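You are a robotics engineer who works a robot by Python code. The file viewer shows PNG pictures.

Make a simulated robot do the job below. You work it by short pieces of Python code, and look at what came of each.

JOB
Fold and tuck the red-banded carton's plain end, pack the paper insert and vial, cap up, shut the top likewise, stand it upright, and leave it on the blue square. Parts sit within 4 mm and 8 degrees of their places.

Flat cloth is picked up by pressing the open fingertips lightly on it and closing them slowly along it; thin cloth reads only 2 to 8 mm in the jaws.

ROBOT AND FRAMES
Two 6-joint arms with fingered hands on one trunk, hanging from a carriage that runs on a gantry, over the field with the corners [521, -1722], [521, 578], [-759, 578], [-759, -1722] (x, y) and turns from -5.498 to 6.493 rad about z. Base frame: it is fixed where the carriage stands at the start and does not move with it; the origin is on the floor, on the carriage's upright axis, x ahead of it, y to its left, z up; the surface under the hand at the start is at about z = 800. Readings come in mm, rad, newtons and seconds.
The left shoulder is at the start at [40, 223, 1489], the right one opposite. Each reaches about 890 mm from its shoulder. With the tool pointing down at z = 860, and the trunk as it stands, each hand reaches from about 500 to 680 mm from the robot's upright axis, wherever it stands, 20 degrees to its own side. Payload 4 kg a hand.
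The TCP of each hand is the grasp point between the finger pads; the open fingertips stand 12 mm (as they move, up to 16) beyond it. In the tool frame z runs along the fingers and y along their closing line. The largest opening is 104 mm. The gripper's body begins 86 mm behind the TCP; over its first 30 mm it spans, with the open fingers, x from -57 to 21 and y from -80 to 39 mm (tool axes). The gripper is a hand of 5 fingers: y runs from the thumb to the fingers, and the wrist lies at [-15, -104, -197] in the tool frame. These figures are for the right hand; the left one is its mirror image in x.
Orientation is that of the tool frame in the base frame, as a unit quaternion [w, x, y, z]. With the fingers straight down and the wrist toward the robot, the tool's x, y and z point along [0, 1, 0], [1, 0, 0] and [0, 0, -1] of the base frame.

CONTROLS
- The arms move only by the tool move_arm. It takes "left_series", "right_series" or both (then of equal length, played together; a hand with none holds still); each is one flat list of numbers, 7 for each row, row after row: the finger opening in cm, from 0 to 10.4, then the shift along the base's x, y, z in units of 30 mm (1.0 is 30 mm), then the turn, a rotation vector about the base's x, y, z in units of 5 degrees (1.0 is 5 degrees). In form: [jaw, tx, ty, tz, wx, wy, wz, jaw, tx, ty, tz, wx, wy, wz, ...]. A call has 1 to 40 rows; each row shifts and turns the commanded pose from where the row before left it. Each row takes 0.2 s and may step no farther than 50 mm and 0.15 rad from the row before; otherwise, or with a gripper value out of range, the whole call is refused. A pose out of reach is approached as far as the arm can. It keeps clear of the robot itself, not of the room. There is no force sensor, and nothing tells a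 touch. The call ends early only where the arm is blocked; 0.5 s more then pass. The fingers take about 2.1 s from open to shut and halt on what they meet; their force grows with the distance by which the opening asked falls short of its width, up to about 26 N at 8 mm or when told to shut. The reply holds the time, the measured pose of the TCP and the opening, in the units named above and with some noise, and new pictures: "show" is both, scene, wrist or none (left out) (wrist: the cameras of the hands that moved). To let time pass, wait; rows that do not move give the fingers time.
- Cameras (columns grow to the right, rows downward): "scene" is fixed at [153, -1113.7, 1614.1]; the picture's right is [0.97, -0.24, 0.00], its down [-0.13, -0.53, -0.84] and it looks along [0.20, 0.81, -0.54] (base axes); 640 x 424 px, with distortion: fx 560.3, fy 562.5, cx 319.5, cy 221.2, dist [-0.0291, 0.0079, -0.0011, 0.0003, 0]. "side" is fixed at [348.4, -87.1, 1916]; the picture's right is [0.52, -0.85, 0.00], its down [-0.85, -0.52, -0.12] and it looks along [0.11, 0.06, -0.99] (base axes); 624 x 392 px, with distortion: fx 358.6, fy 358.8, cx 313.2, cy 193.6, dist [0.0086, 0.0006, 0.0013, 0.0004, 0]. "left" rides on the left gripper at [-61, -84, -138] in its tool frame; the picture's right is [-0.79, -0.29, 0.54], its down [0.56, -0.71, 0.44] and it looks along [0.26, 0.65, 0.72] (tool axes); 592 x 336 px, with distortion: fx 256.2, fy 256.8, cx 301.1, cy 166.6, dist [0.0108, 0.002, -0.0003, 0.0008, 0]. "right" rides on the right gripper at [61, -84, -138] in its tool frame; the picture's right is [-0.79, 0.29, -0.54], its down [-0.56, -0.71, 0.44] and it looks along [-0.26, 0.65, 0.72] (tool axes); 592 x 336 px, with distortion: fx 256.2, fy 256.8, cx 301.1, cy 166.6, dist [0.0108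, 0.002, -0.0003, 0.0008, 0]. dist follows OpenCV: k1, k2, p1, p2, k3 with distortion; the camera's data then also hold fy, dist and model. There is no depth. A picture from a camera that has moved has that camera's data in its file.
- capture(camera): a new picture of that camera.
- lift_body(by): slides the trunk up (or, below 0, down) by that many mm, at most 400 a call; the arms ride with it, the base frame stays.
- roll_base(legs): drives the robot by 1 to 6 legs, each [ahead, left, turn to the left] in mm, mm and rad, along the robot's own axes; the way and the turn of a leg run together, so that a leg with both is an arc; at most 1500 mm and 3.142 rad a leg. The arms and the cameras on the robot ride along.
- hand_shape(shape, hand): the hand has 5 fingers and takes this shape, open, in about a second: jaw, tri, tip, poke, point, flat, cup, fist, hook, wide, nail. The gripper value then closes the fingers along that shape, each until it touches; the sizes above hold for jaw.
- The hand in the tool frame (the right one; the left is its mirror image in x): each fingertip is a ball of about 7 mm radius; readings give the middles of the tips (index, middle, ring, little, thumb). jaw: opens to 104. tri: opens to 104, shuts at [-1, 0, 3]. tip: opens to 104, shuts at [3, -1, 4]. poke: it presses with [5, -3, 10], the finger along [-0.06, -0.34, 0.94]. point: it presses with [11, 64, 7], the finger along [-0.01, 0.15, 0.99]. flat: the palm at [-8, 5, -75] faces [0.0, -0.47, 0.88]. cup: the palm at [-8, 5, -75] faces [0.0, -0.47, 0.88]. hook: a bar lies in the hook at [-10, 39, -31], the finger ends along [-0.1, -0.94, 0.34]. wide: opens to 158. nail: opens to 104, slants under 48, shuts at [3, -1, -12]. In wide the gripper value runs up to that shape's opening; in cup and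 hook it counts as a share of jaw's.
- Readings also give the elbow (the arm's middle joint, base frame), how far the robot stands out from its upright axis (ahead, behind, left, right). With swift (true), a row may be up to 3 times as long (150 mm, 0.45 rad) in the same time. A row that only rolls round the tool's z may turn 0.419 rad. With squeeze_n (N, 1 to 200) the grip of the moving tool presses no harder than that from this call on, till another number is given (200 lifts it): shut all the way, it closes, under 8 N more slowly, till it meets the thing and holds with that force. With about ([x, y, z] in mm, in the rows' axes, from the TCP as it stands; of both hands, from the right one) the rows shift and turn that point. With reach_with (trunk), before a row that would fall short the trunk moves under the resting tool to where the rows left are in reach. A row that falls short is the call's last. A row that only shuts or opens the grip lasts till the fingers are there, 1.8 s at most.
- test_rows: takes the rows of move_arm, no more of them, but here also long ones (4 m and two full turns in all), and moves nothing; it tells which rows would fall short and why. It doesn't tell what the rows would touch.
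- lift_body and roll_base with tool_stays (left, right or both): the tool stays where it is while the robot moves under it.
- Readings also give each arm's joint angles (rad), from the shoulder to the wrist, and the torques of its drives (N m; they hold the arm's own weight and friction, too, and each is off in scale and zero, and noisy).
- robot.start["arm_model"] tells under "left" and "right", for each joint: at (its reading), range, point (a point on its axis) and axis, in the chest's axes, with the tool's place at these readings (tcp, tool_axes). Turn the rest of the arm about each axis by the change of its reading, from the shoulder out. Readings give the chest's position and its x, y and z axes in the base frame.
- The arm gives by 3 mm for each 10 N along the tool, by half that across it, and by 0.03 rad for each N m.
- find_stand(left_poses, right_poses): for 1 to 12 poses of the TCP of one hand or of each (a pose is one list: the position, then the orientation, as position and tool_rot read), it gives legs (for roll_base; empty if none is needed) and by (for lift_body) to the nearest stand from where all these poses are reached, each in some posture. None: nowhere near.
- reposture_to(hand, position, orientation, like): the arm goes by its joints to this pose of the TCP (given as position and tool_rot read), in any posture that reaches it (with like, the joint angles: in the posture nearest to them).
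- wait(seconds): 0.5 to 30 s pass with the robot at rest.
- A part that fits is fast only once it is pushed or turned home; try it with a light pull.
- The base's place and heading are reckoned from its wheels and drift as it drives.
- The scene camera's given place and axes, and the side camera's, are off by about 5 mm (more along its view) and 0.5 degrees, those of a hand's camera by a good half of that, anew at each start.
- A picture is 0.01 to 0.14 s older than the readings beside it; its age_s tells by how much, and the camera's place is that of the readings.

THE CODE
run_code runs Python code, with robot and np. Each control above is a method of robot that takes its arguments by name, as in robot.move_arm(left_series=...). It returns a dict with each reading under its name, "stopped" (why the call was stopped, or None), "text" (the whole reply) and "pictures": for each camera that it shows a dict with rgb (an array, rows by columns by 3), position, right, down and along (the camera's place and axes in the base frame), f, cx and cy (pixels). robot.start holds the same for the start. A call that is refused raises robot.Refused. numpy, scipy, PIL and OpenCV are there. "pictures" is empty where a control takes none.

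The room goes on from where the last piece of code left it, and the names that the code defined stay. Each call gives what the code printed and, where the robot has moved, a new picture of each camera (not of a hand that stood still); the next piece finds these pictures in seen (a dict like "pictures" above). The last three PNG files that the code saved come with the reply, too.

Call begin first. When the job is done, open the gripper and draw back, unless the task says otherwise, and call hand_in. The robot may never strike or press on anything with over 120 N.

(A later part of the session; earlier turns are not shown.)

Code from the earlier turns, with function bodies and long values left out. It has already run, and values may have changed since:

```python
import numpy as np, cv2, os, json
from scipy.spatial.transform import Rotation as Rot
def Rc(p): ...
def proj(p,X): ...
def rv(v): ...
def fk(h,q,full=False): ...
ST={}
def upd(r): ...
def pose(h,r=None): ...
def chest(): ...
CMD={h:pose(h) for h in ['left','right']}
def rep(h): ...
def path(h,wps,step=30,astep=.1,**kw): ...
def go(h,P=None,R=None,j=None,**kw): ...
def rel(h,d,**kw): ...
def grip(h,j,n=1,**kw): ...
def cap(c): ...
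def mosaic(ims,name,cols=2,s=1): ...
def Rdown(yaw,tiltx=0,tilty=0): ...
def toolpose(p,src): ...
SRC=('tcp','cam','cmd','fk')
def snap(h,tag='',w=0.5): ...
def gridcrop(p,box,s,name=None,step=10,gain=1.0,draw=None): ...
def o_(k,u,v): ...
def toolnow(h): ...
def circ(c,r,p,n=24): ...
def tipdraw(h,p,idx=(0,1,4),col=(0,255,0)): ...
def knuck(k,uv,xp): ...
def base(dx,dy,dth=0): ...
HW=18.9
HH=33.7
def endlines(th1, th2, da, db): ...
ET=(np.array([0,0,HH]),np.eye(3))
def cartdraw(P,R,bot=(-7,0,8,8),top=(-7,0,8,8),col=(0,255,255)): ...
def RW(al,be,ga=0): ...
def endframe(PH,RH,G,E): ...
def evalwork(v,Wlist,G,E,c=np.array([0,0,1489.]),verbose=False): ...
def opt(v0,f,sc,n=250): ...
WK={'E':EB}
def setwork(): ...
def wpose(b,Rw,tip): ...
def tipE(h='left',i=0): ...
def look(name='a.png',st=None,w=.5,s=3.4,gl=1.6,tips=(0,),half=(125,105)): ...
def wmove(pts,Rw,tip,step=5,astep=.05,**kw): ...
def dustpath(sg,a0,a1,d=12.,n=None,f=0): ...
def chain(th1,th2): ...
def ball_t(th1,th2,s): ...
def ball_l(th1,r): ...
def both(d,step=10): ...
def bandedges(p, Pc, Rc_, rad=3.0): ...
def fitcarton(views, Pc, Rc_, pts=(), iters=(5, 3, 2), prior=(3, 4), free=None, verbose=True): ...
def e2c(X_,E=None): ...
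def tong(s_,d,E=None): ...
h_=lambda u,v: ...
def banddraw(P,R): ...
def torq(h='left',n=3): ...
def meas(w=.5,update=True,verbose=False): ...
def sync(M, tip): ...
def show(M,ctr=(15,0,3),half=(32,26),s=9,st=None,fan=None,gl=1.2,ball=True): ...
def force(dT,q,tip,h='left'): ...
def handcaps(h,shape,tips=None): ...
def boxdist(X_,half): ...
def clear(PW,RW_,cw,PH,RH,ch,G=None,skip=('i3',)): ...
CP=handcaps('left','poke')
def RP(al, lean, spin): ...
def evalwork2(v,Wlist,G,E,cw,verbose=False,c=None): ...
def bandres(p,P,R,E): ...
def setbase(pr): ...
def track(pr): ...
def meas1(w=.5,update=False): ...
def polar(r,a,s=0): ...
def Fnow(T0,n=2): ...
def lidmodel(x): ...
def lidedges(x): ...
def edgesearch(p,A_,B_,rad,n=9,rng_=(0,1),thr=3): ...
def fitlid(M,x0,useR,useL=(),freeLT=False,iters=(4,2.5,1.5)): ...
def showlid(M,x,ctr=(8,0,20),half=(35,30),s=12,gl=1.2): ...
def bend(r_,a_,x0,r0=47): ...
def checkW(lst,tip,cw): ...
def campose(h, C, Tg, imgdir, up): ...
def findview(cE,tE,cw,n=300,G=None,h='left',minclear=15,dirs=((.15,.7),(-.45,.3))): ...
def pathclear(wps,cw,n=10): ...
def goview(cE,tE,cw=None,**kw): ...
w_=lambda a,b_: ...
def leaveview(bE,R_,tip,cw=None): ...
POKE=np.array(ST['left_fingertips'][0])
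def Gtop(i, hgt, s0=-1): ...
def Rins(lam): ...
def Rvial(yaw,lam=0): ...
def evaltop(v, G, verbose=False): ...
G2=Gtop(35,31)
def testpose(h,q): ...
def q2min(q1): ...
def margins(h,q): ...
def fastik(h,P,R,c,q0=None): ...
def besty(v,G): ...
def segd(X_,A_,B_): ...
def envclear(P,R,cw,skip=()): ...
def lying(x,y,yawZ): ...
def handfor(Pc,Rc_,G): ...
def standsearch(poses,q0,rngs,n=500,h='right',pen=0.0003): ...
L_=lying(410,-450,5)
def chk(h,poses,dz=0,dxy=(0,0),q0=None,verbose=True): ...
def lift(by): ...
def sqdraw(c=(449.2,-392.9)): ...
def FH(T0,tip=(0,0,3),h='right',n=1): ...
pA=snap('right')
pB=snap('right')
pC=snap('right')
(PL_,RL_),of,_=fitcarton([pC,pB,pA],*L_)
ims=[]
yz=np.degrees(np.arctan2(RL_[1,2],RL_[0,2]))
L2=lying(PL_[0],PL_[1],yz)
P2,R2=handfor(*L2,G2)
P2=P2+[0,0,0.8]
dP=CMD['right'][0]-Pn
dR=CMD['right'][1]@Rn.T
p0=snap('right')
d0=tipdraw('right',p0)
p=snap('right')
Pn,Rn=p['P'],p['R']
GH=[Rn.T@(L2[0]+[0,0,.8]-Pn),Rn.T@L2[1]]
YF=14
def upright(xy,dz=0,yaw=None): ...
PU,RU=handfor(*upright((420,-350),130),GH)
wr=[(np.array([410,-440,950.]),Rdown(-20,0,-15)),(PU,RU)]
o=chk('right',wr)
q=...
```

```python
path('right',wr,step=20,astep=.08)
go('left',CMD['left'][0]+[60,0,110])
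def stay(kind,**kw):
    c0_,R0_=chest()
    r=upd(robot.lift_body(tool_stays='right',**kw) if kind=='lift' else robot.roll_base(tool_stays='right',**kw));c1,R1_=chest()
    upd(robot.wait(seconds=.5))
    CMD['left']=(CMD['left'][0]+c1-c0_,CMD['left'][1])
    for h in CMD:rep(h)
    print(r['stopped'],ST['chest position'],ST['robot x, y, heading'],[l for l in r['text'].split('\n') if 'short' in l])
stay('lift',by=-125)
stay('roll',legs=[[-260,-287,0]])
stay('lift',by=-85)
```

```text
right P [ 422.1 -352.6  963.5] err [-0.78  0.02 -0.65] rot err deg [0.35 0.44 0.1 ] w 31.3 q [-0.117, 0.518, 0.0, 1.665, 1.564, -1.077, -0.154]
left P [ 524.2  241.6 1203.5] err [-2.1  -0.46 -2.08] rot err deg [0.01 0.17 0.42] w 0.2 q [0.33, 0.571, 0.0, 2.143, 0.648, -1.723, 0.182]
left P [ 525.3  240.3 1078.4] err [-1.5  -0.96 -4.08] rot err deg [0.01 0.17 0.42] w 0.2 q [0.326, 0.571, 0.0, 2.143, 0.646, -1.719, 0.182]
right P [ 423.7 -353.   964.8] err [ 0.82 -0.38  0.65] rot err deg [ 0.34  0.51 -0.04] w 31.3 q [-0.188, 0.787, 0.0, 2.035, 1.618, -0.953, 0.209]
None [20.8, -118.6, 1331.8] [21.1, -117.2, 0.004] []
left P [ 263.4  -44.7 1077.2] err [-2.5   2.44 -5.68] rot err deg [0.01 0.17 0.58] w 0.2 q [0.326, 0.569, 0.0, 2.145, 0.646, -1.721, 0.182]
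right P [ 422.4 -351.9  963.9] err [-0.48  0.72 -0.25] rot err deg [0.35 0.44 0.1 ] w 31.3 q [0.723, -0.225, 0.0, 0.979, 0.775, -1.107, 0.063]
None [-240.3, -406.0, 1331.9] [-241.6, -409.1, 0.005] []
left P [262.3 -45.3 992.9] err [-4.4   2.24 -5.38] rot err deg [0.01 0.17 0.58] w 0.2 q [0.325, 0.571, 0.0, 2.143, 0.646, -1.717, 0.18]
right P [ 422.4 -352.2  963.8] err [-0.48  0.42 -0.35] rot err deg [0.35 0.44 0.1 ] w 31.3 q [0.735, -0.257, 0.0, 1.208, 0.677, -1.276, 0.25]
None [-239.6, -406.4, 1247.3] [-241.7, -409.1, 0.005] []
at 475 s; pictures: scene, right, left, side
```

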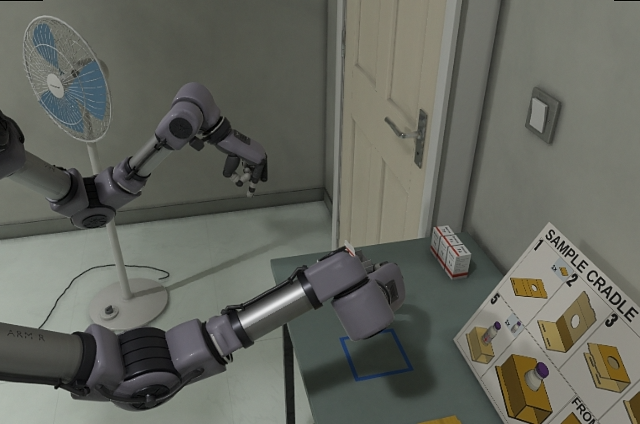

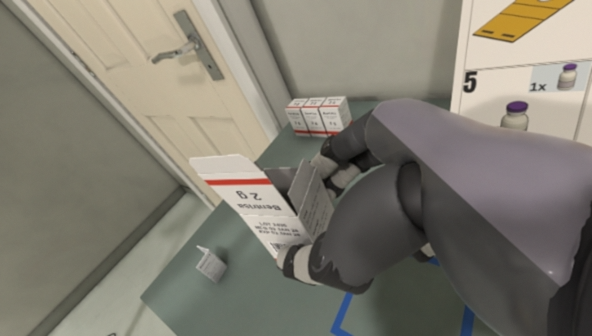

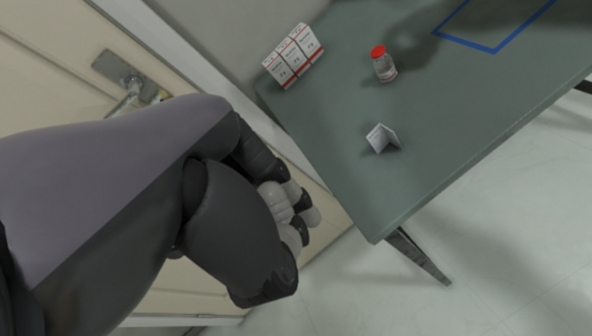

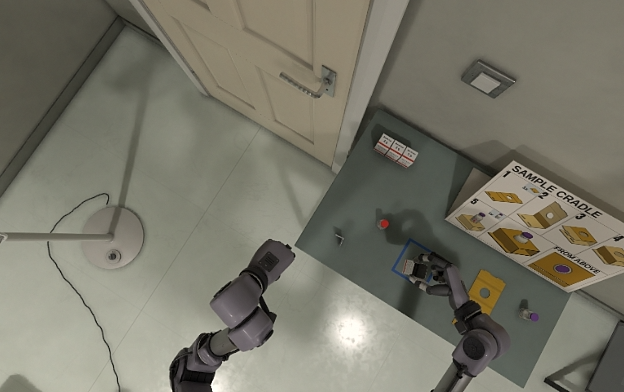

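```python
import inspect
upd(robot.wait(seconds=.5))
CMD['left']=pose('left')
WK['E']=ET;setwork();print(WK)
pl=snap('left');pr=snap('right',w=0)
ps=cap('scene');pd=cap('side')
Pc,Rcart=pr['P']+pr['R']@GH[0],pr['R']@GH[1]
print(Pc,Rcart)
a=gridcrop(pl,(0,0,592,336),1.5,draw=cartdraw(Pc,Rcart,bot=None));b=gridcrop(pr,(0,0,592,336),1.5,draw=cartdraw(Pc,Rcart,bot=None))
mosaic([a,b],'a.png',cols=1)
mosaic([ps,pd],'b.png',cols=1,s=1.5)
print(ST['text'] if 'text' in ST else '')
```

```text
{'E': (array([ 0. ,  0. , 33.7]), array([[1., 0., 0.],
       [0., 1., 0.],
       [0., 0., 1.]])), 'P': array([ 419.96, -349.74,  997.67]), 'R': array([[ 0.97, -0.24,  0.01],
       [ 0.24,  0.97, -0.  ],
       [-0.  ,  0.01,  1.  ]]), 'off': array([0., 0., 0.])}
[ 419.86 -349.44  963.84] [[ 0.97 -0.24  0.01]
 [ 0.24  0.97 -0.  ]
 [-0.    0.01  1.  ]]
taken
at 476 s; pictures: scene, side, a.png, b.png
```

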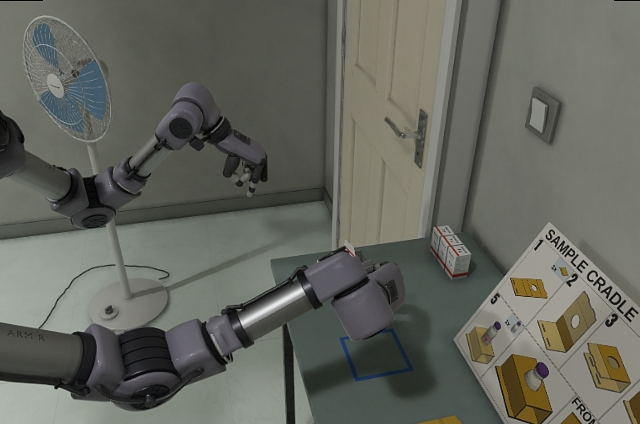

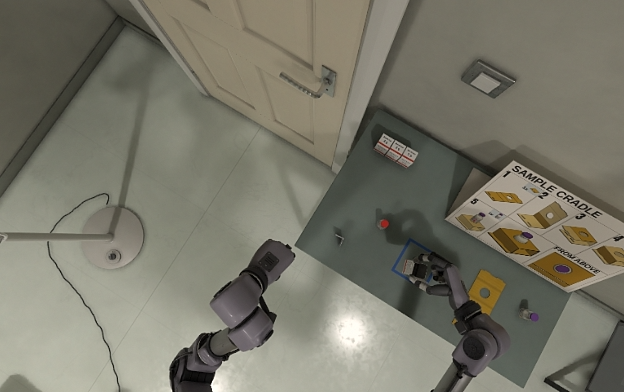

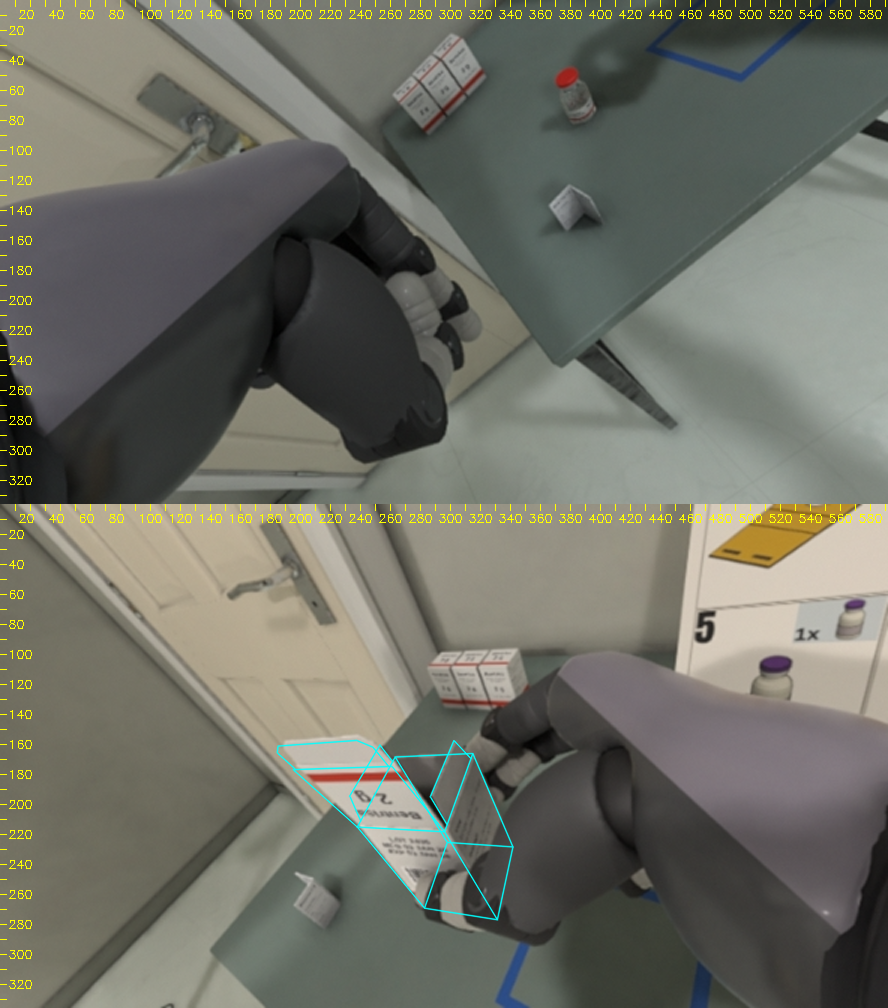

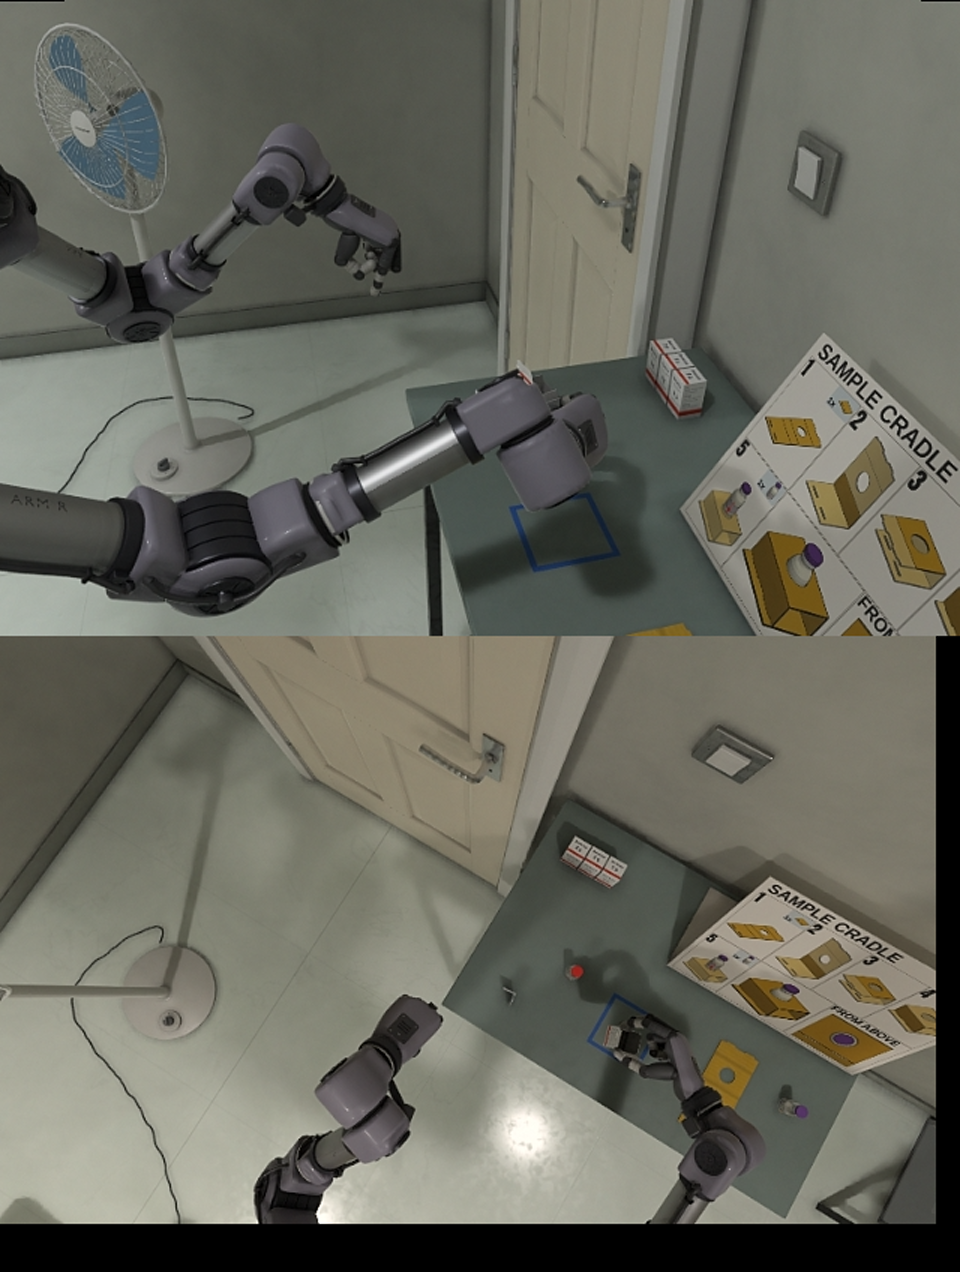

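```python
for cE,tE in [((-60,110,0),(0,0,-35)),((-20,130,20),(0,0,-35)),((10,10,130),(0,0,-30)),((8,0,150),(0,0,-30))]:
    v=findview(cE,tE,CP,n=200,dirs=((.1,.8),(-.5,.3)))
    if v: print(cE,v[0],Rot.from_matrix(v[1]@CMD['left'][1].T).magnitude())
```

```text
46 0.2736332124519748 [ 0.55 -0.1   0.    1.39  0.33 -0.86 -0.29]
(-60, 110, 0) [ 481.93 -250.82  911.37] 0.5273357509605039
74 0.26907975784114124 [ 0.83 -0.02  0.    1.05  0.65 -1.13 -0.7 ]
(-20, 130, 20) [ 499.52 -265.    914.14] 0.6184048431771753
17 0.27624880873320373 [ 1.1  -0.25  0.    0.76 -0.31 -1.6   0.3 ]
(10, 10, 130) [ 450.8  -258.23  978.32] 0.47502382533592474
14 0.27739865859069696 [ 1.21 -0.25  0.    0.61 -0.1  -1.61  0.2 ]
(8, 0, 150) [ 448.15 -292.39  987.34] 0.45202682818606077
at 476 s; pictures: none, as the robot has not moved
```

```python
v=findview((-55,115,10),(0,0,-35),CP,n=200,dirs=((.1,.7),(-.45,.3)),minclear=25)
print(v[0],envclear(*v,CP))
w1=(v[0]+[-20,60,40],v[1])
print(pathclear([w1,v],CP))
path('left',[w1,v],step=25,astep=.1)
M=meas(update=False,verbose=True);print(M['dp'],M['drot'],M['of'])
def showc(M,name='a.png',top=(-7,0,8,8),s=5,half=(85,70),ctr=(0,0,8)):
    ims=[]
    for p,of,g in [(M['pr'],0,1.1),(M['pl'],M['of'],1.4)]:
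        u=proj(p,M['Pc']+M['Rc']@np.array(ctr,float))[0];u=np.clip(u,half,[592-half[0],336-half[1]])
        ims.append(gridcrop(p,(int(u[0]-half[0]),int(u[1]-half[1]),int(u[0]-half[0])+2*half[0],int(u[1]-half[1])+2*half[1]),s,gain=g,draw=cartdraw(M['Pc']+of,M['Rc'],bot=None,top=top)))
    mosaic(ims,name)
showc(M)
```

```text
25 0.2683701063372117 [ 0.56 -0.05  0.    1.36  0.55 -0.93 -0.09]
[ 470.06 -275.23  901.71] {'table': 94, 'vial': 48, 'ins': 96, 'boxes': 186, 'purple': 433, 'poster': 197}
(24, {'hh': (np.float64(69.4), 'i1', 'i3'), 'cart': (np.float64(53.9), 't1'), 'zW': 894, 'zH': 940, 'xmax': 507})
left P [ 472.  -273.9  902.8] err [1.94 1.33 1.09] rot err deg [0.39 0.03 0.04] w 0.2 q [0.565, -0.054, 0.0, 1.347, 0.541, -0.925, -0.094]
fit d [ 1.09  0.4  -0.49 -0.71  1.4   0.03] offs [ 0.07  0.05 -0.03] extra [] n [0, 50] rms 0.15
[ 1.09  0.4  -0.49] [-0.71  1.4   0.03] [ 0.07  0.05 -0.03]
at 480 s; pictures: scene, left, side, a.png
```

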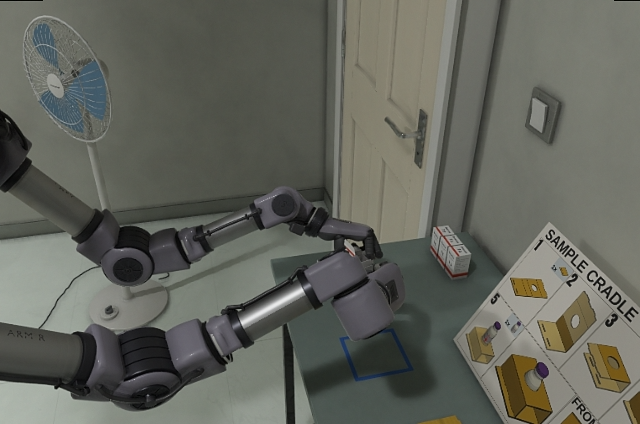

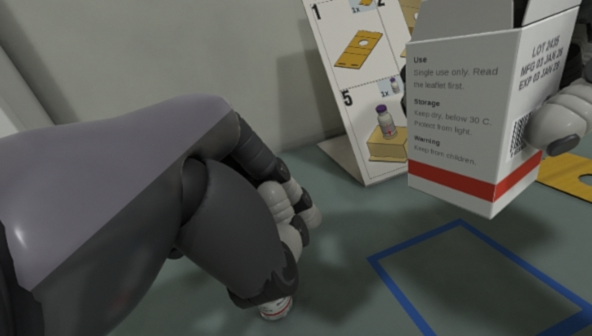

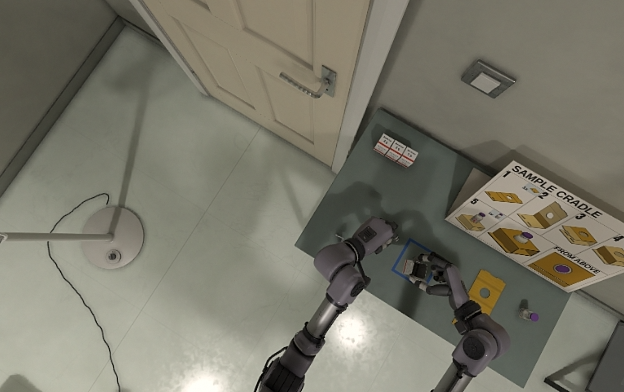

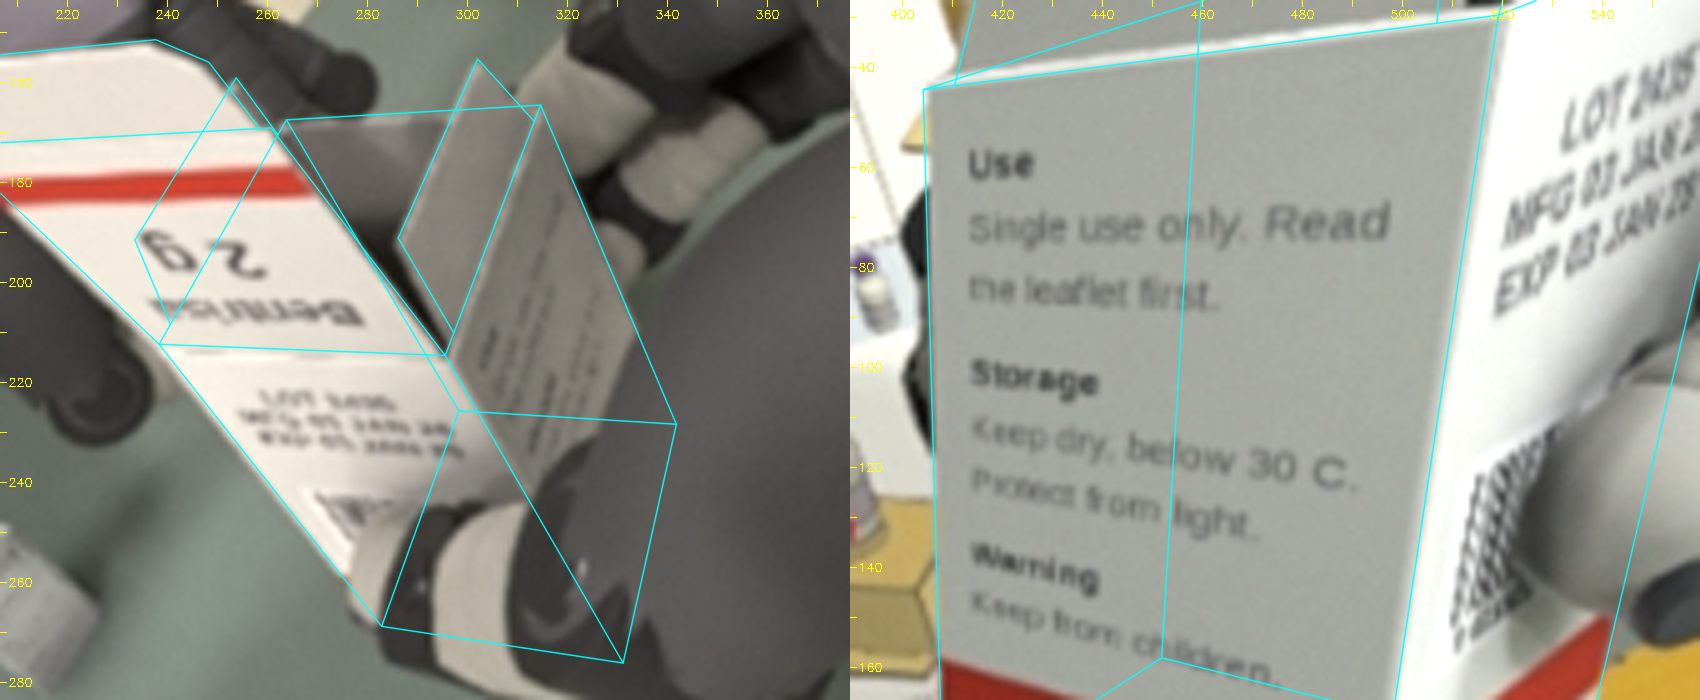

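```python
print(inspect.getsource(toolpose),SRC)
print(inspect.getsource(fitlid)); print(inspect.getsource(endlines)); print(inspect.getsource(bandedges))
def avgerr(h,n=6):
    E=[];W=[];F=[]
    for k in range(n):
        upd(robot.wait(seconds=.5));P,R=pose(h);E.append(P-CMD[h][0]);W.append(Rot.from_matrix(R@CMD[h][1].T).as_rotvec())
        c,Rch=chest();Pf,Rf=fk(h,ST[h+'_joint angles']);F.append(Rch@Pf+c-CMD[h][0])
    return np.mean(E,0),np.degrees(np.mean(W,0)),np.mean(F,0),np.std(E,0)
print(avgerr('left'));print(avgerr('right'))
```

```text
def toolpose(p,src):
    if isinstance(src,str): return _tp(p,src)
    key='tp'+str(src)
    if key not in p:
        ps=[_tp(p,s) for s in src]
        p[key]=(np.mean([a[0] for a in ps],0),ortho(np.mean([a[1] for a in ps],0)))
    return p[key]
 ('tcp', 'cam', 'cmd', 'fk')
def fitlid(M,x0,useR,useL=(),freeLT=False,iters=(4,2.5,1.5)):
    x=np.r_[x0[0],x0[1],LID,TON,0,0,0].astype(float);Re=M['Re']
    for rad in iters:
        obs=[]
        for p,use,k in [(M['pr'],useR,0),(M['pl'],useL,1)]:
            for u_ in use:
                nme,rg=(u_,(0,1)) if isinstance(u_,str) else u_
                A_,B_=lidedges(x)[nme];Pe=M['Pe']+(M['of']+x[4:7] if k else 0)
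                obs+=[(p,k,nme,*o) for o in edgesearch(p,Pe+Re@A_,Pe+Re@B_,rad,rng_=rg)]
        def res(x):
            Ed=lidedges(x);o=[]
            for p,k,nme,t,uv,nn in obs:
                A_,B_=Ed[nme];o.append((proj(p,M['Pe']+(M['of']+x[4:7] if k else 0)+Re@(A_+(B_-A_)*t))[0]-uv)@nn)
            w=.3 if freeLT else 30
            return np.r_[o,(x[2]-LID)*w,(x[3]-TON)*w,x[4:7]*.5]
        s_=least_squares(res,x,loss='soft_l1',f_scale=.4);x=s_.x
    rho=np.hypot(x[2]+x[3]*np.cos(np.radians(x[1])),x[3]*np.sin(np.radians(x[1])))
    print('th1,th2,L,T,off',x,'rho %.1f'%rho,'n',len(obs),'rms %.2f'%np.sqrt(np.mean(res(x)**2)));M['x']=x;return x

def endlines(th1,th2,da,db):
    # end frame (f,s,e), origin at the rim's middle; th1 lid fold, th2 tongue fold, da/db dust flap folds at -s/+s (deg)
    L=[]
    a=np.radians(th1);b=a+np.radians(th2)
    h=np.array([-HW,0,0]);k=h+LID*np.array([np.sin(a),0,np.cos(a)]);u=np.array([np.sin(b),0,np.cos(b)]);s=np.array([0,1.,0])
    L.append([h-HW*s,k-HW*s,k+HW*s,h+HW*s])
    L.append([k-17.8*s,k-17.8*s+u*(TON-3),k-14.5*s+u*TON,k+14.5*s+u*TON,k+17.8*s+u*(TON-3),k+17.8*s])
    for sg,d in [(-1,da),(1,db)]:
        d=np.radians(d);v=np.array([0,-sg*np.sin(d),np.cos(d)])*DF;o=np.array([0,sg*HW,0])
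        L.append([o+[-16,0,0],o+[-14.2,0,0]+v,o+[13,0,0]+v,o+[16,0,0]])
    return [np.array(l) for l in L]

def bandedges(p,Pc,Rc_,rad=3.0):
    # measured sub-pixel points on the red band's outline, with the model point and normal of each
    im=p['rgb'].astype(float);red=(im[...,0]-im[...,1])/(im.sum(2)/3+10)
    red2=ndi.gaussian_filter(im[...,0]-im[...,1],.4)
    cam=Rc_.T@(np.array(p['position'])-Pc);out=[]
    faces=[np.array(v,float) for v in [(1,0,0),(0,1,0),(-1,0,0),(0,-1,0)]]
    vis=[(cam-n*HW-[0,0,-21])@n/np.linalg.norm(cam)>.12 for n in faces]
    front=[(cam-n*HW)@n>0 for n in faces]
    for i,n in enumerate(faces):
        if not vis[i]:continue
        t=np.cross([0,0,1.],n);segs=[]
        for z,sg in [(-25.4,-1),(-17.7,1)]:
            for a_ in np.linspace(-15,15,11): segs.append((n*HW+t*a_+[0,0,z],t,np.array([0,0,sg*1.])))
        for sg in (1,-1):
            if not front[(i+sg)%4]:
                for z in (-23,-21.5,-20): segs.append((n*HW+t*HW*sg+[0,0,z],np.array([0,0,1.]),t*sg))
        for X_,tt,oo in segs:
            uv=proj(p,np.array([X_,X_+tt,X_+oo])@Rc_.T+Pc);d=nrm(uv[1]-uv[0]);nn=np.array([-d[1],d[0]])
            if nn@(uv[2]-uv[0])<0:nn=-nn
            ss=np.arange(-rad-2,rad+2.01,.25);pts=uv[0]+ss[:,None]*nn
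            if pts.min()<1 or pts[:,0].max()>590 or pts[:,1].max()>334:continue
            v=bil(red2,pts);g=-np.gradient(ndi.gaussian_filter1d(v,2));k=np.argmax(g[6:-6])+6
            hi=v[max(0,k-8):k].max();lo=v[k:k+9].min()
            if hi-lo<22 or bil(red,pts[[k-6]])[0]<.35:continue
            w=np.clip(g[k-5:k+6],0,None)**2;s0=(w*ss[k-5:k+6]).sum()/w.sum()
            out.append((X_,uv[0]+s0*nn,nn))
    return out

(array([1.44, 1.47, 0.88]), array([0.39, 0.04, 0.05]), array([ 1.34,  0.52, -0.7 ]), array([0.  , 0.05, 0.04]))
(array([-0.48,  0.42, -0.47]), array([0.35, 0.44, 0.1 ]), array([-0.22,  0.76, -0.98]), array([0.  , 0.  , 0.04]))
at 486 s; pictures: scene, side
```

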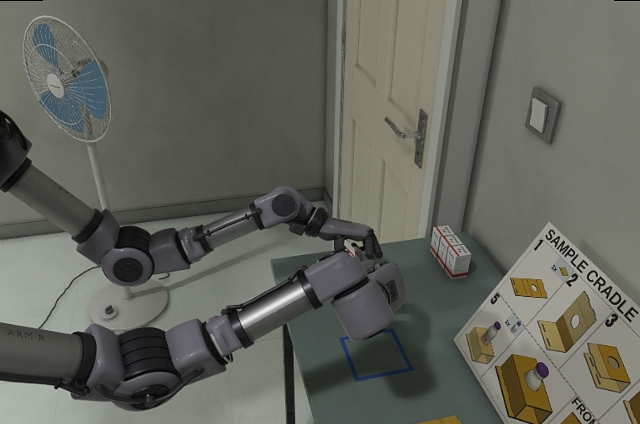

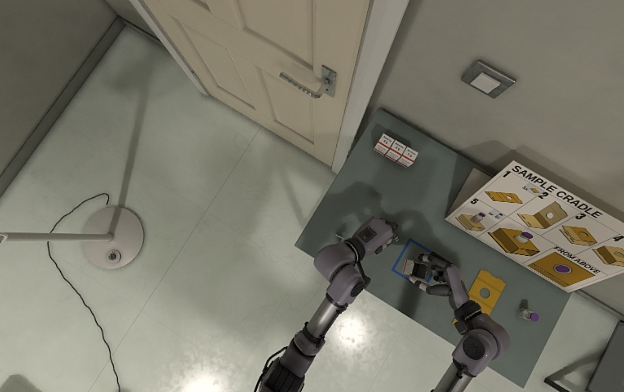

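```python
ERR=[]
def logerr(h='left'):
    P,R=pose(h);c,Rch=chest();Pf,Rf=fk(h,ST[h+'_joint angles'])
    ERR.append(np.r_[P-CMD[h][0],np.degrees(Rot.from_matrix(R@CMD[h][1].T).as_rotvec()),Rch@Pf+c-CMD[h][0]])
logerr()
V1=[M['pr'],M['pl']]
v=findview((10,130,25),(0,0,-25),CP,n=200,dirs=((.1,.6),(-.4,.2)),minclear=25)
print(v[0],envclear(*v,CP),pathclear([v],CP))
if pathclear([v],CP)[0]>10:
    path('left',[v],step=20,astep=.1)
    p=snap('left');logerr();V1.append(p)
goview((9,3,125),(-3,0,-30),dirs=((.15,.7),(-.45,.3)))
p=snap('left');logerr();V1.append(p)
print(np.array(ERR))
u=proj(p,WK['P'])[0].astype(int)
gridcrop(p,(max(0,u[0]-90),max(0,u[1]-80),min(592,u[0]+90),min(336,u[1]+80)),6,'a.png',gain=2.5)
```

```text
25 0.22877964053374084 [ 1.01 -0.01  0.    0.86  1.12 -1.25 -1.71]
[ 520.86 -337.18  995.88] {'table': 183, 'vial': 136, 'ins': 154, 'boxes': 223, 'purple': 396, 'poster': 173} (24, {'hh': (np.float64(69.4), 'i1', 'i3'), 'cart': (np.float64(53.9), 't1'), 'zW': 894, 'zH': 940, 'xmax': 507})
left P [ 522.2 -336.8  996.6] err [1.34 0.38 0.72] rot err deg [-0.19 -0.11  0.18] w 0.2 q [1.012, -0.01, 0.0, 0.852, 1.124, -1.244, -1.712]
30 0.21223076508798977 [ 1.16 -0.25  0.    0.63 -0.23 -1.46  0.13]
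(np.float64(28.8), {'hh': (np.float64(28.8), 'i1', 'i1'), 'cart': (np.float64(50.0), 'i1'), 'zW': 984, 'zH': 940, 'xmax': 545})
[[ 1.44  1.43  0.89  0.39  0.03  0.04  1.34  0.52 -0.7 ]
 [ 1.54  0.28  0.92 -0.19 -0.11  0.18  1.62  0.6  -0.88]
 [-0.33 -0.08  0.87  0.24 -0.31  0.01  0.88 -0.21  0.22]]
at 496 s; pictures: scene, left, side, a.png
```

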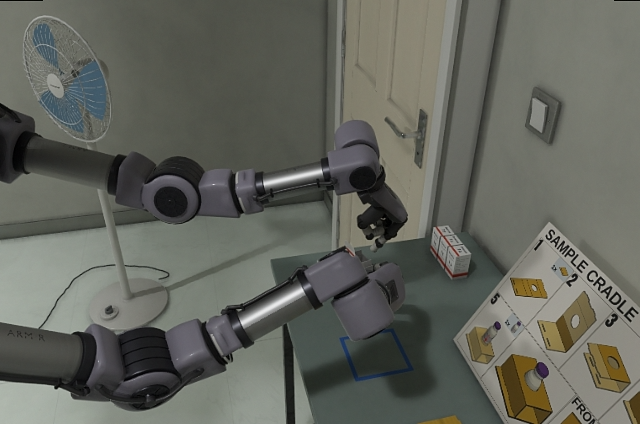

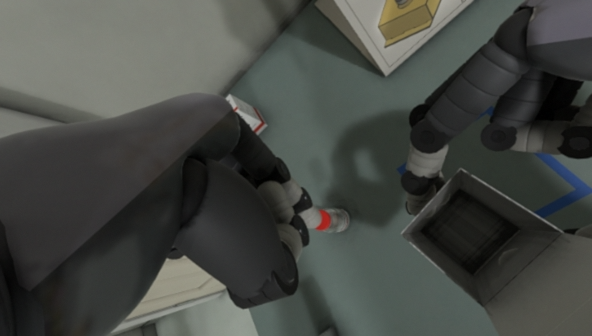

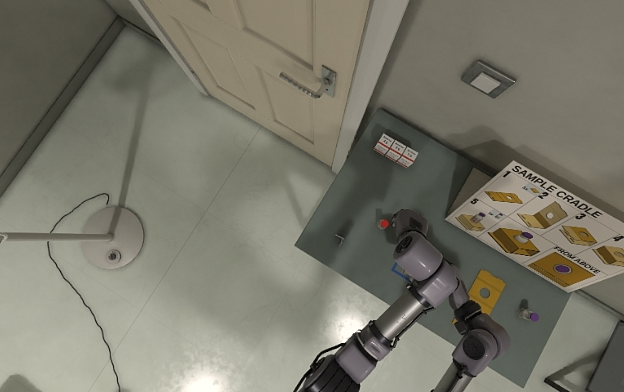

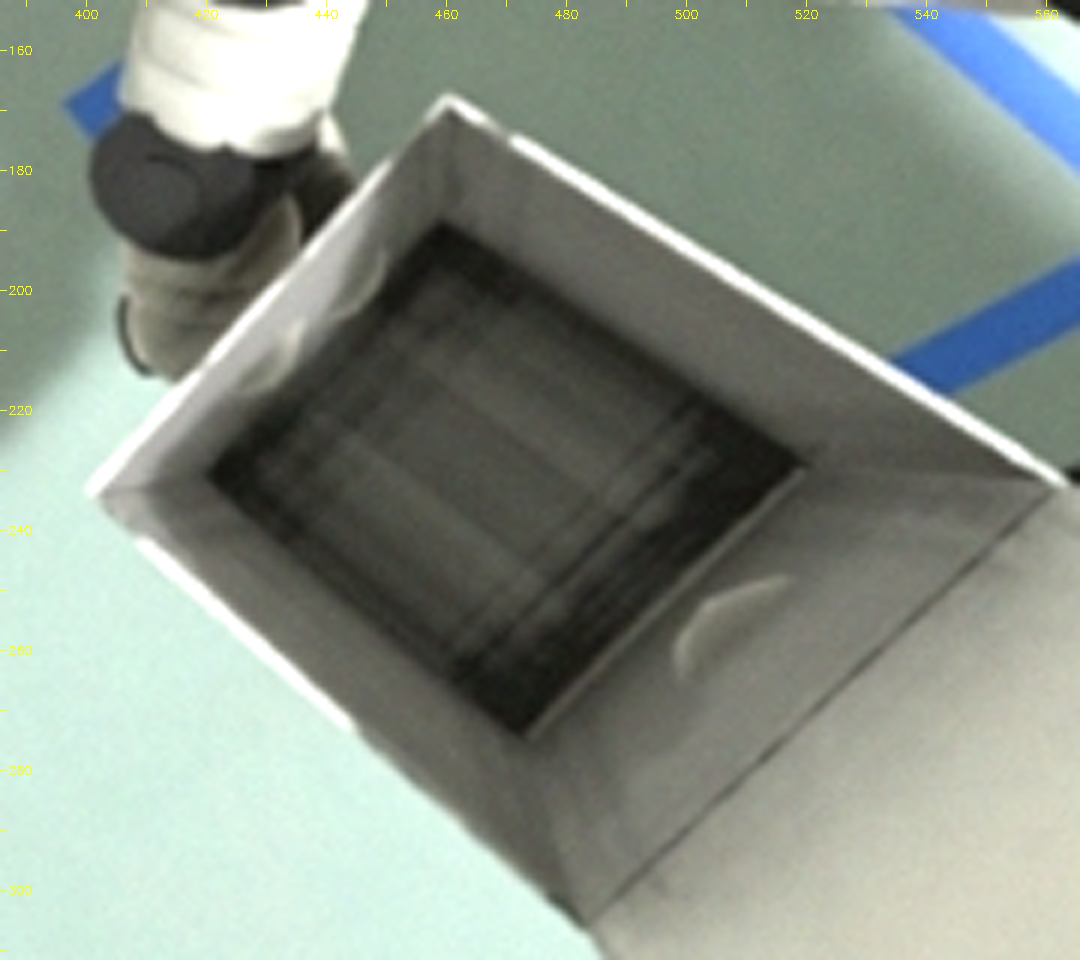

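```python
pts=[(3,(HW,-HW,HH),(460.3,167.3)),(3,(HW,HW,HH),(399.8,233.2)),(3,(-HW,-HW,HH),(563.5,232.8)),(3,(-HW,HW,HH),(482.5,306.3))]
pr=V1[0]
(P1,R1),of,_=fitcarton(V1,pr['P']+pr['R']@GH[0],pr['R']@GH[1],pts=pts)
print(P1,R1)
ims=[]
for k,p in enumerate(V1):
    o=of[k-1] if k else 0
    u=proj(p,P1+R1@[0,0,10])[0];half=(110,100);u=np.clip(u,half,[592-half[0],336-half[1]]).astype(int)
    ims.append(gridcrop(p,(u[0]-half[0],u[1]-half[1],u[0]+half[0],u[1]+half[1]),3.6,gain=1.5,draw=cartdraw(P1+o,R1,bot=None)))
mosaic(ims,'a.png')
```

```text
fit d [ 0.53  0.57 -0.78 -0.43  1.27 -0.12] offs [ 0.66 -0.04  0.21 -0.31 -0.22  0.03 -0.24  0.32 -0.3 ] extra [] n [0, 50, 28, 0] rms 0.21
[ 420.25 -348.69  963.06] [[ 0.97 -0.24  0.03]
 [ 0.24  0.97  0.01]
 [-0.03 -0.    1.  ]]
at 496 s; pictures: a.png
```

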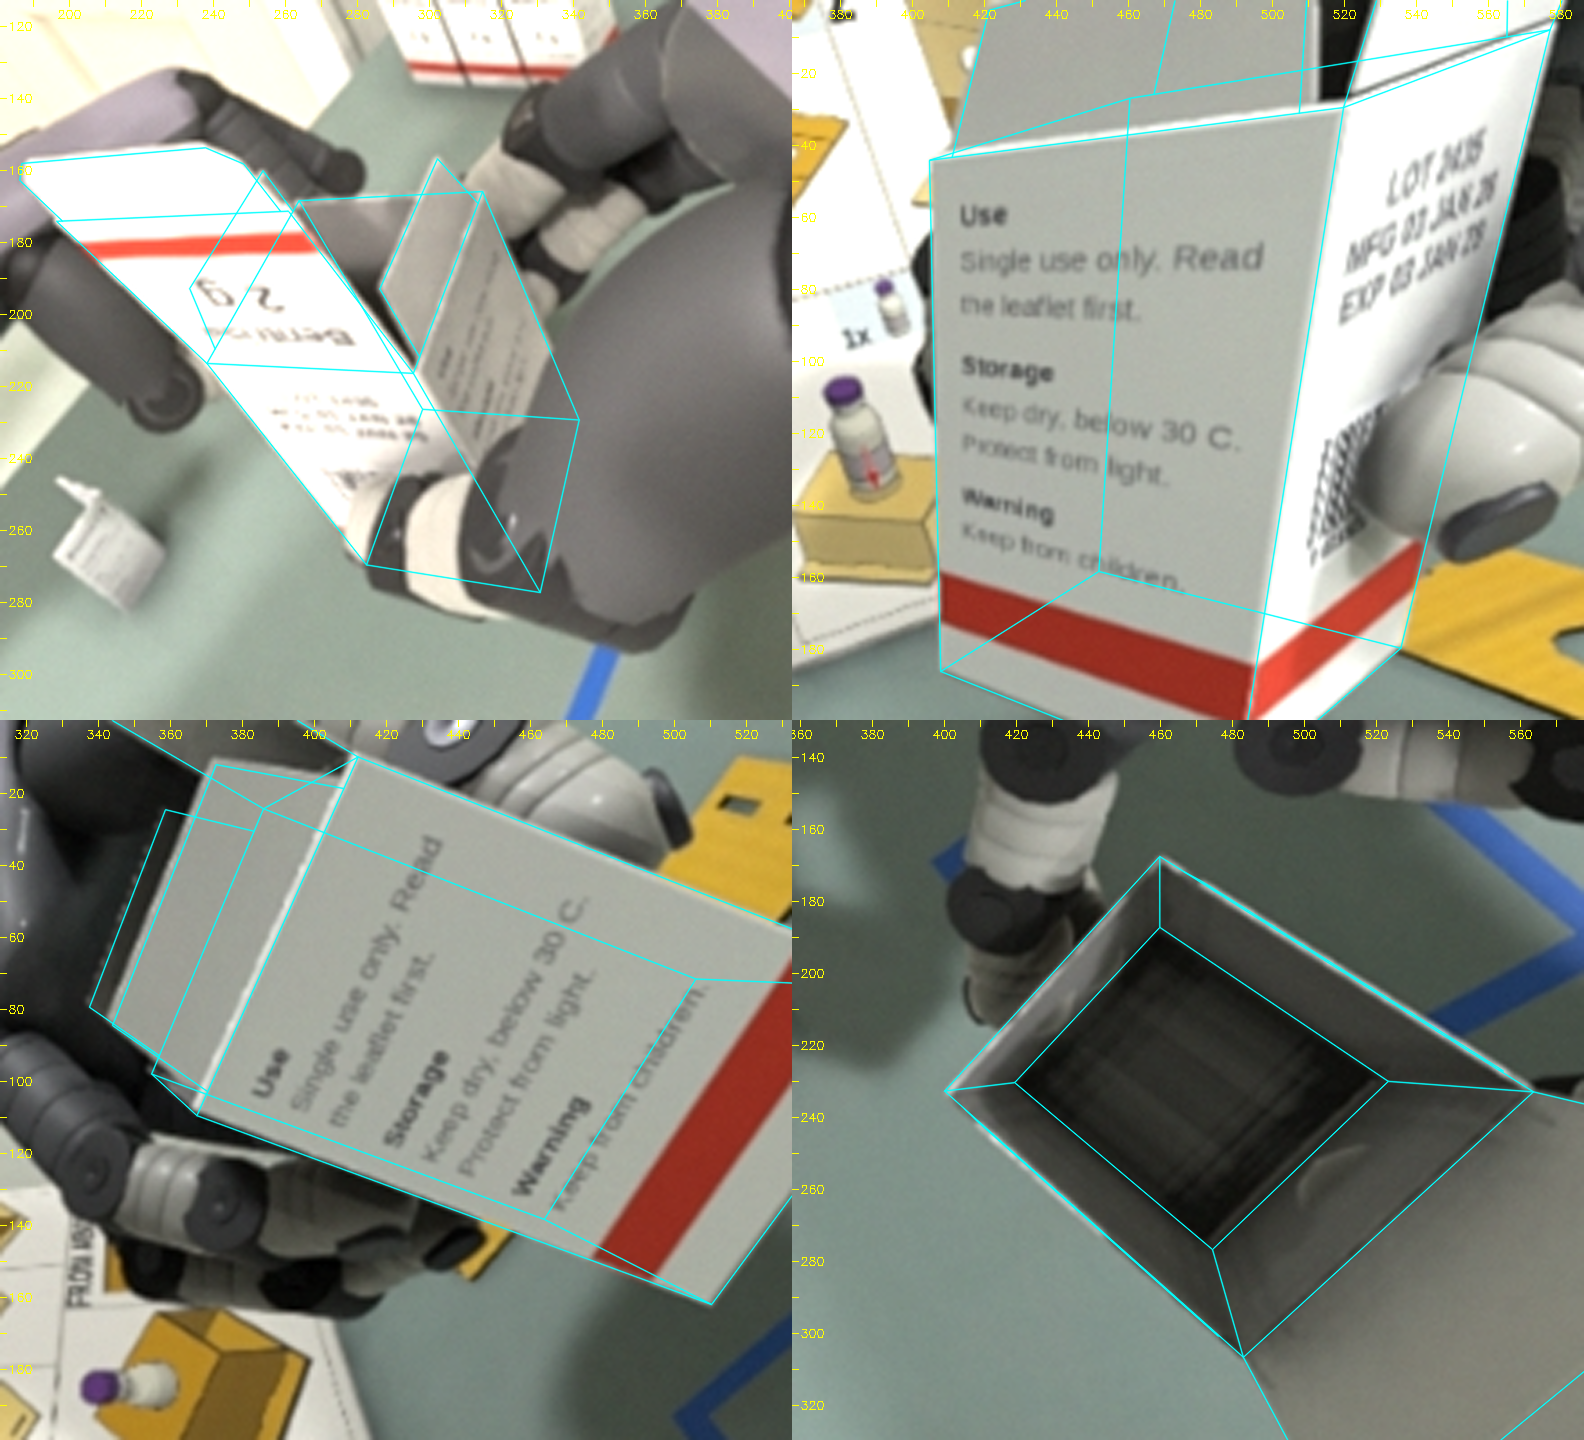

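```python
GH[0],GH[1]=pr['R'].T@(P1-pr['P']),pr['R'].T@R1
CMD['left']=(CMD['left'][0]+[0.9,0.4,0.4],CMD['left'][1]);ERR=[]
setwork();print(WK)
for R_ in [RP(0,0,0),RP(10,10,-30),RP(0,10,-30),RP(0,20,-30)]:
    print('--')
    checkW([((3,0,50),R_),((3,0,12),R_),((1,16,12),R_),((1,-16,12),R_),((-27,0,28),R_)],POKE,CP)
```

```text
{'E': (array([ 0. ,  0. , 33.7]), array([[1., 0., 0.],
       [0., 1., 0.],
       [0., 0., 1.]])), 'P': array([ 421.  , -348.67,  996.86]), 'R': array([[ 0.97, -0.24,  0.02],
       [ 0.24,  0.97,  0.01],
       [-0.03, -0.  ,  1.  ]]), 'off': array([0., 0., 0.])}
--
[ 3  0 50] [ 1.01 -0.07  0.    1.17  0.92 -1.7  -0.9 ] e 0.000/0.000 m 0.30 {'hh': ('50.6', 'i3', 'i1'), 'cart': ('54.4', 'i2'), 'zW': 1039, 'zH': 940, 'xmax': 488}
[ 3  0 12] [ 0.96 -0.07  0.    1.14  0.91 -1.66 -0.96] e 0.000/0.000 m 0.35 {'hh': ('29.2', 'm1', 'i1'), 'cart': ('16.4', 'i2'), 'zW': 1001, 'zH': 940, 'xmax': 488}
[ 1 16 12] [ 0.93 -0.04  0.    1.19  0.94 -1.68 -0.95] e 0.000/0.000 m 0.32 {'hh': ('33.4', 'i3', 'i3'), 'cart': ('16.5', 'i2'), 'zW': 1001, 'zH': 940, 'xmax': 488}
[  1 -16  12] [ 0.97 -0.1   0.    1.12  0.88 -1.64 -0.96] e 0.000/0.000 m 0.36 {'hh': ('17.5', 'm1', 'palm1'), 'cart': ('16.3', 'i2'), 'zW': 1001, 'zH': 940, 'xmax': 488}
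[-27   0  28] [ 0.88 -0.09  0.    1.35  0.9  -1.74 -0.86] e 0.000/0.000 m 0.27 {'hh': ('34.0', 'i3', 'thenar'), 'cart': ('33.6', 'i2'), 'zW': 1018, 'zH': 940, 'xmax': 488}
--
[ 3  0 50] [ 0.77 -0.11  0.    1.53  0.7  -1.48 -0.34] e 0.000/0.000 m 0.39 {'hh': ('50.5', 'i3', 'i1'), 'cart': ('54.3', 'i2'), 'zW': 1039, 'zH': 940, 'xmax': 488}
[ 3  0 12] [ 0.71 -0.11  0.    1.51  0.7  -1.43 -0.4 ] e 0.000/0.000 m 0.56 {'hh': ('29.5', 'i3', 'i2'), 'cart': ('16.3', 'i2'), 'zW': 1001, 'zH': 940, 'xmax': 488}
[ 1 16 12] [ 0.7  -0.07  0.    1.54  0.74 -1.44 -0.39] e 0.000/0.000 m 0.57 {'hh': ('33.5', 'i3', 'i3'), 'cart': ('16.4', 'i2'), 'zW': 1001, 'zH': 940, 'xmax': 488}
[  1 -16  12] [ 0.72 -0.15  0.    1.49  0.67 -1.41 -0.4 ] e 0.000/0.000 m 0.46 {'hh': ('26.3', 'i3', 'i1'), 'cart': ('15.6', 't1'), 'zW': 1001, 'zH': 940, 'xmax': 488}
[-27   0  28] [ 0.66 -0.14  0.    1.66  0.66 -1.51 -0.34] e 0.000/0.000 m 0.39 {'hh': ('33.6', 'i3', 'thenar'), 'cart': ('33.1', 'i2'), 'zW': 1018, 'zH': 940, 'xmax': 488}
--
[ 3  0 50] [ 0.7  -0.14  0.    1.63  0.66 -1.41 -0.47] e 0.000/0.000 m 0.30 {'hh': ('50.3', 'i3', 'i1'), 'cart': ('52.0', 't1'), 'zW': 1039, 'zH': 940, 'xmax': 488}
[ 3  0 12] [ 0.65 -0.13  0.    1.6   0.67 -1.35 -0.53] e 0.000/0.000 m 0.41 {'hh': ('29.3', 'i3', 'i2'), 'cart': ('15.3', 't1'), 'zW': 1001, 'zH': 940, 'xmax': 488}
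[ 1 16 12] [ 0.63 -0.09  0.    1.63  0.71 -1.36 -0.52] e 0.000/0.000 m 0.51 {'hh': ('33.3', 'i3', 'i3'), 'cart': ('16.4', 'i2'), 'zW': 1001, 'zH': 940, 'xmax': 488}
[  1 -16  12] [ 0.65 -0.17  0.    1.58  0.63 -1.34 -0.54] e 0.000/0.000 m 0.29 {'hh': ('26.2', 'i3', 'i1'), 'cart': ('13.1', 't1'), 'zW': 1001, 'zH': 940, 'xmax': 488}
[-27   0  28] [ 0.6  -0.17  0.    1.74  0.62 -1.43 -0.48] e 0.000/0.000 m 0.23 {'hh': ('33.6', 'i3', 'thenar'), 'cart': ('33.5', 'i2'), 'zW': 1018, 'zH': 940, 'xmax': 488}
--
[ 3  0 50] [ 0.64 -0.07  0.    1.65  0.84 -1.27 -0.46] e 0.000/0.000 m 0.33 {'hh': ('50.3', 'i3', 'i1'), 'cart': ('47.1', 't1'), 'zW': 1039, 'zH': 940, 'xmax': 488}
[ 3  0 12] [ 0.59 -0.07  0.    1.61  0.87 -1.21 -0.53] e 0.000/0.000 m 0.53 {'hh': ('29.3', 'i3', 'i2'), 'cart': ('11.4', 't1'), 'zW': 1001, 'zH': 940, 'xmax': 488}
[ 1 16 12] [ 0.57 -0.03  0.    1.64  0.9  -1.22 -0.52] e 0.000/0.000 m 0.63 {'hh': ('33.3', 'i3', 'i3'), 'cart': ('15.9', 'i2'), 'zW': 1001, 'zH': 940, 'xmax': 488}
[  1 -16  12] [ 0.59 -0.11  0.    1.59  0.83 -1.2  -0.54] e 0.000/0.000 m 0.41 {'hh': ('26.1', 'i3', 'i1'), 'cart': ('7.9', 't1'), 'zW': 1001, 'zH': 940, 'xmax': 488}
[-27   0  28] [ 0.53 -0.1   0.    1.76  0.81 -1.28 -0.46] e 0.000/0.000 m 0.37 {'hh': ('33.5', 'i3', 'thenar'), 'cart': ('33.0', 'i2'), 'zW': 1018, 'zH': 940, 'xmax': 488}
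at 496 s; pictures: none, as the robot has not moved
```

```python
Rw=RP(0,0,0)
w1=wpose((5,10,75),Rw,POKE);w0=(CMD['left'][0]+[0,15,60],CMD['left'][1])
print(pathclear([w0,w1],CP))
path('left',[w0,w1],step=20,astep=.09);logerr()
wmove([(3,0,45),(1,0,12)],Rw,POKE,step=10);logerr()
T0=torq(n=2)
for s_ in (11,13.5,15.5):
    wmove([(1,s_,12)],Rw,POKE,step=4);print(s_,Fnow(T0,1),tipE());logerr()
ims=look('a.png',st=(-7,0,8,-15),s=4,half=(100,90))
```

```text
(np.float64(30.200000000000003), {'hh': (np.float64(54.8), 't1', 'i3'), 'cart': (np.float64(42.2), 't1'), 'zW': 964, 'zH': 940, 'xmax': 537})
left P [ 429.9 -333.9 1074.9] err [0.52 0.72 1.2 ] rot err deg [ 0.06 -0.3  -0.04] w 0.2 q [1.04, -0.045, 0.0, 1.187, 0.942, -1.737, -0.869]
11 [0.21 0.67 0.48] [ 0.67 11.61 12.  ]
13.5 [0.39 1.08 0.74] [-0.47 13.9  11.55]
15.5 [0.29 0.42 0.03] [-0.53 15.93 11.8 ]
tip [array([-0.72, 15.5 , 11.86])] H w 30.8
at 508 s; pictures: scene, left, side, a.png
```

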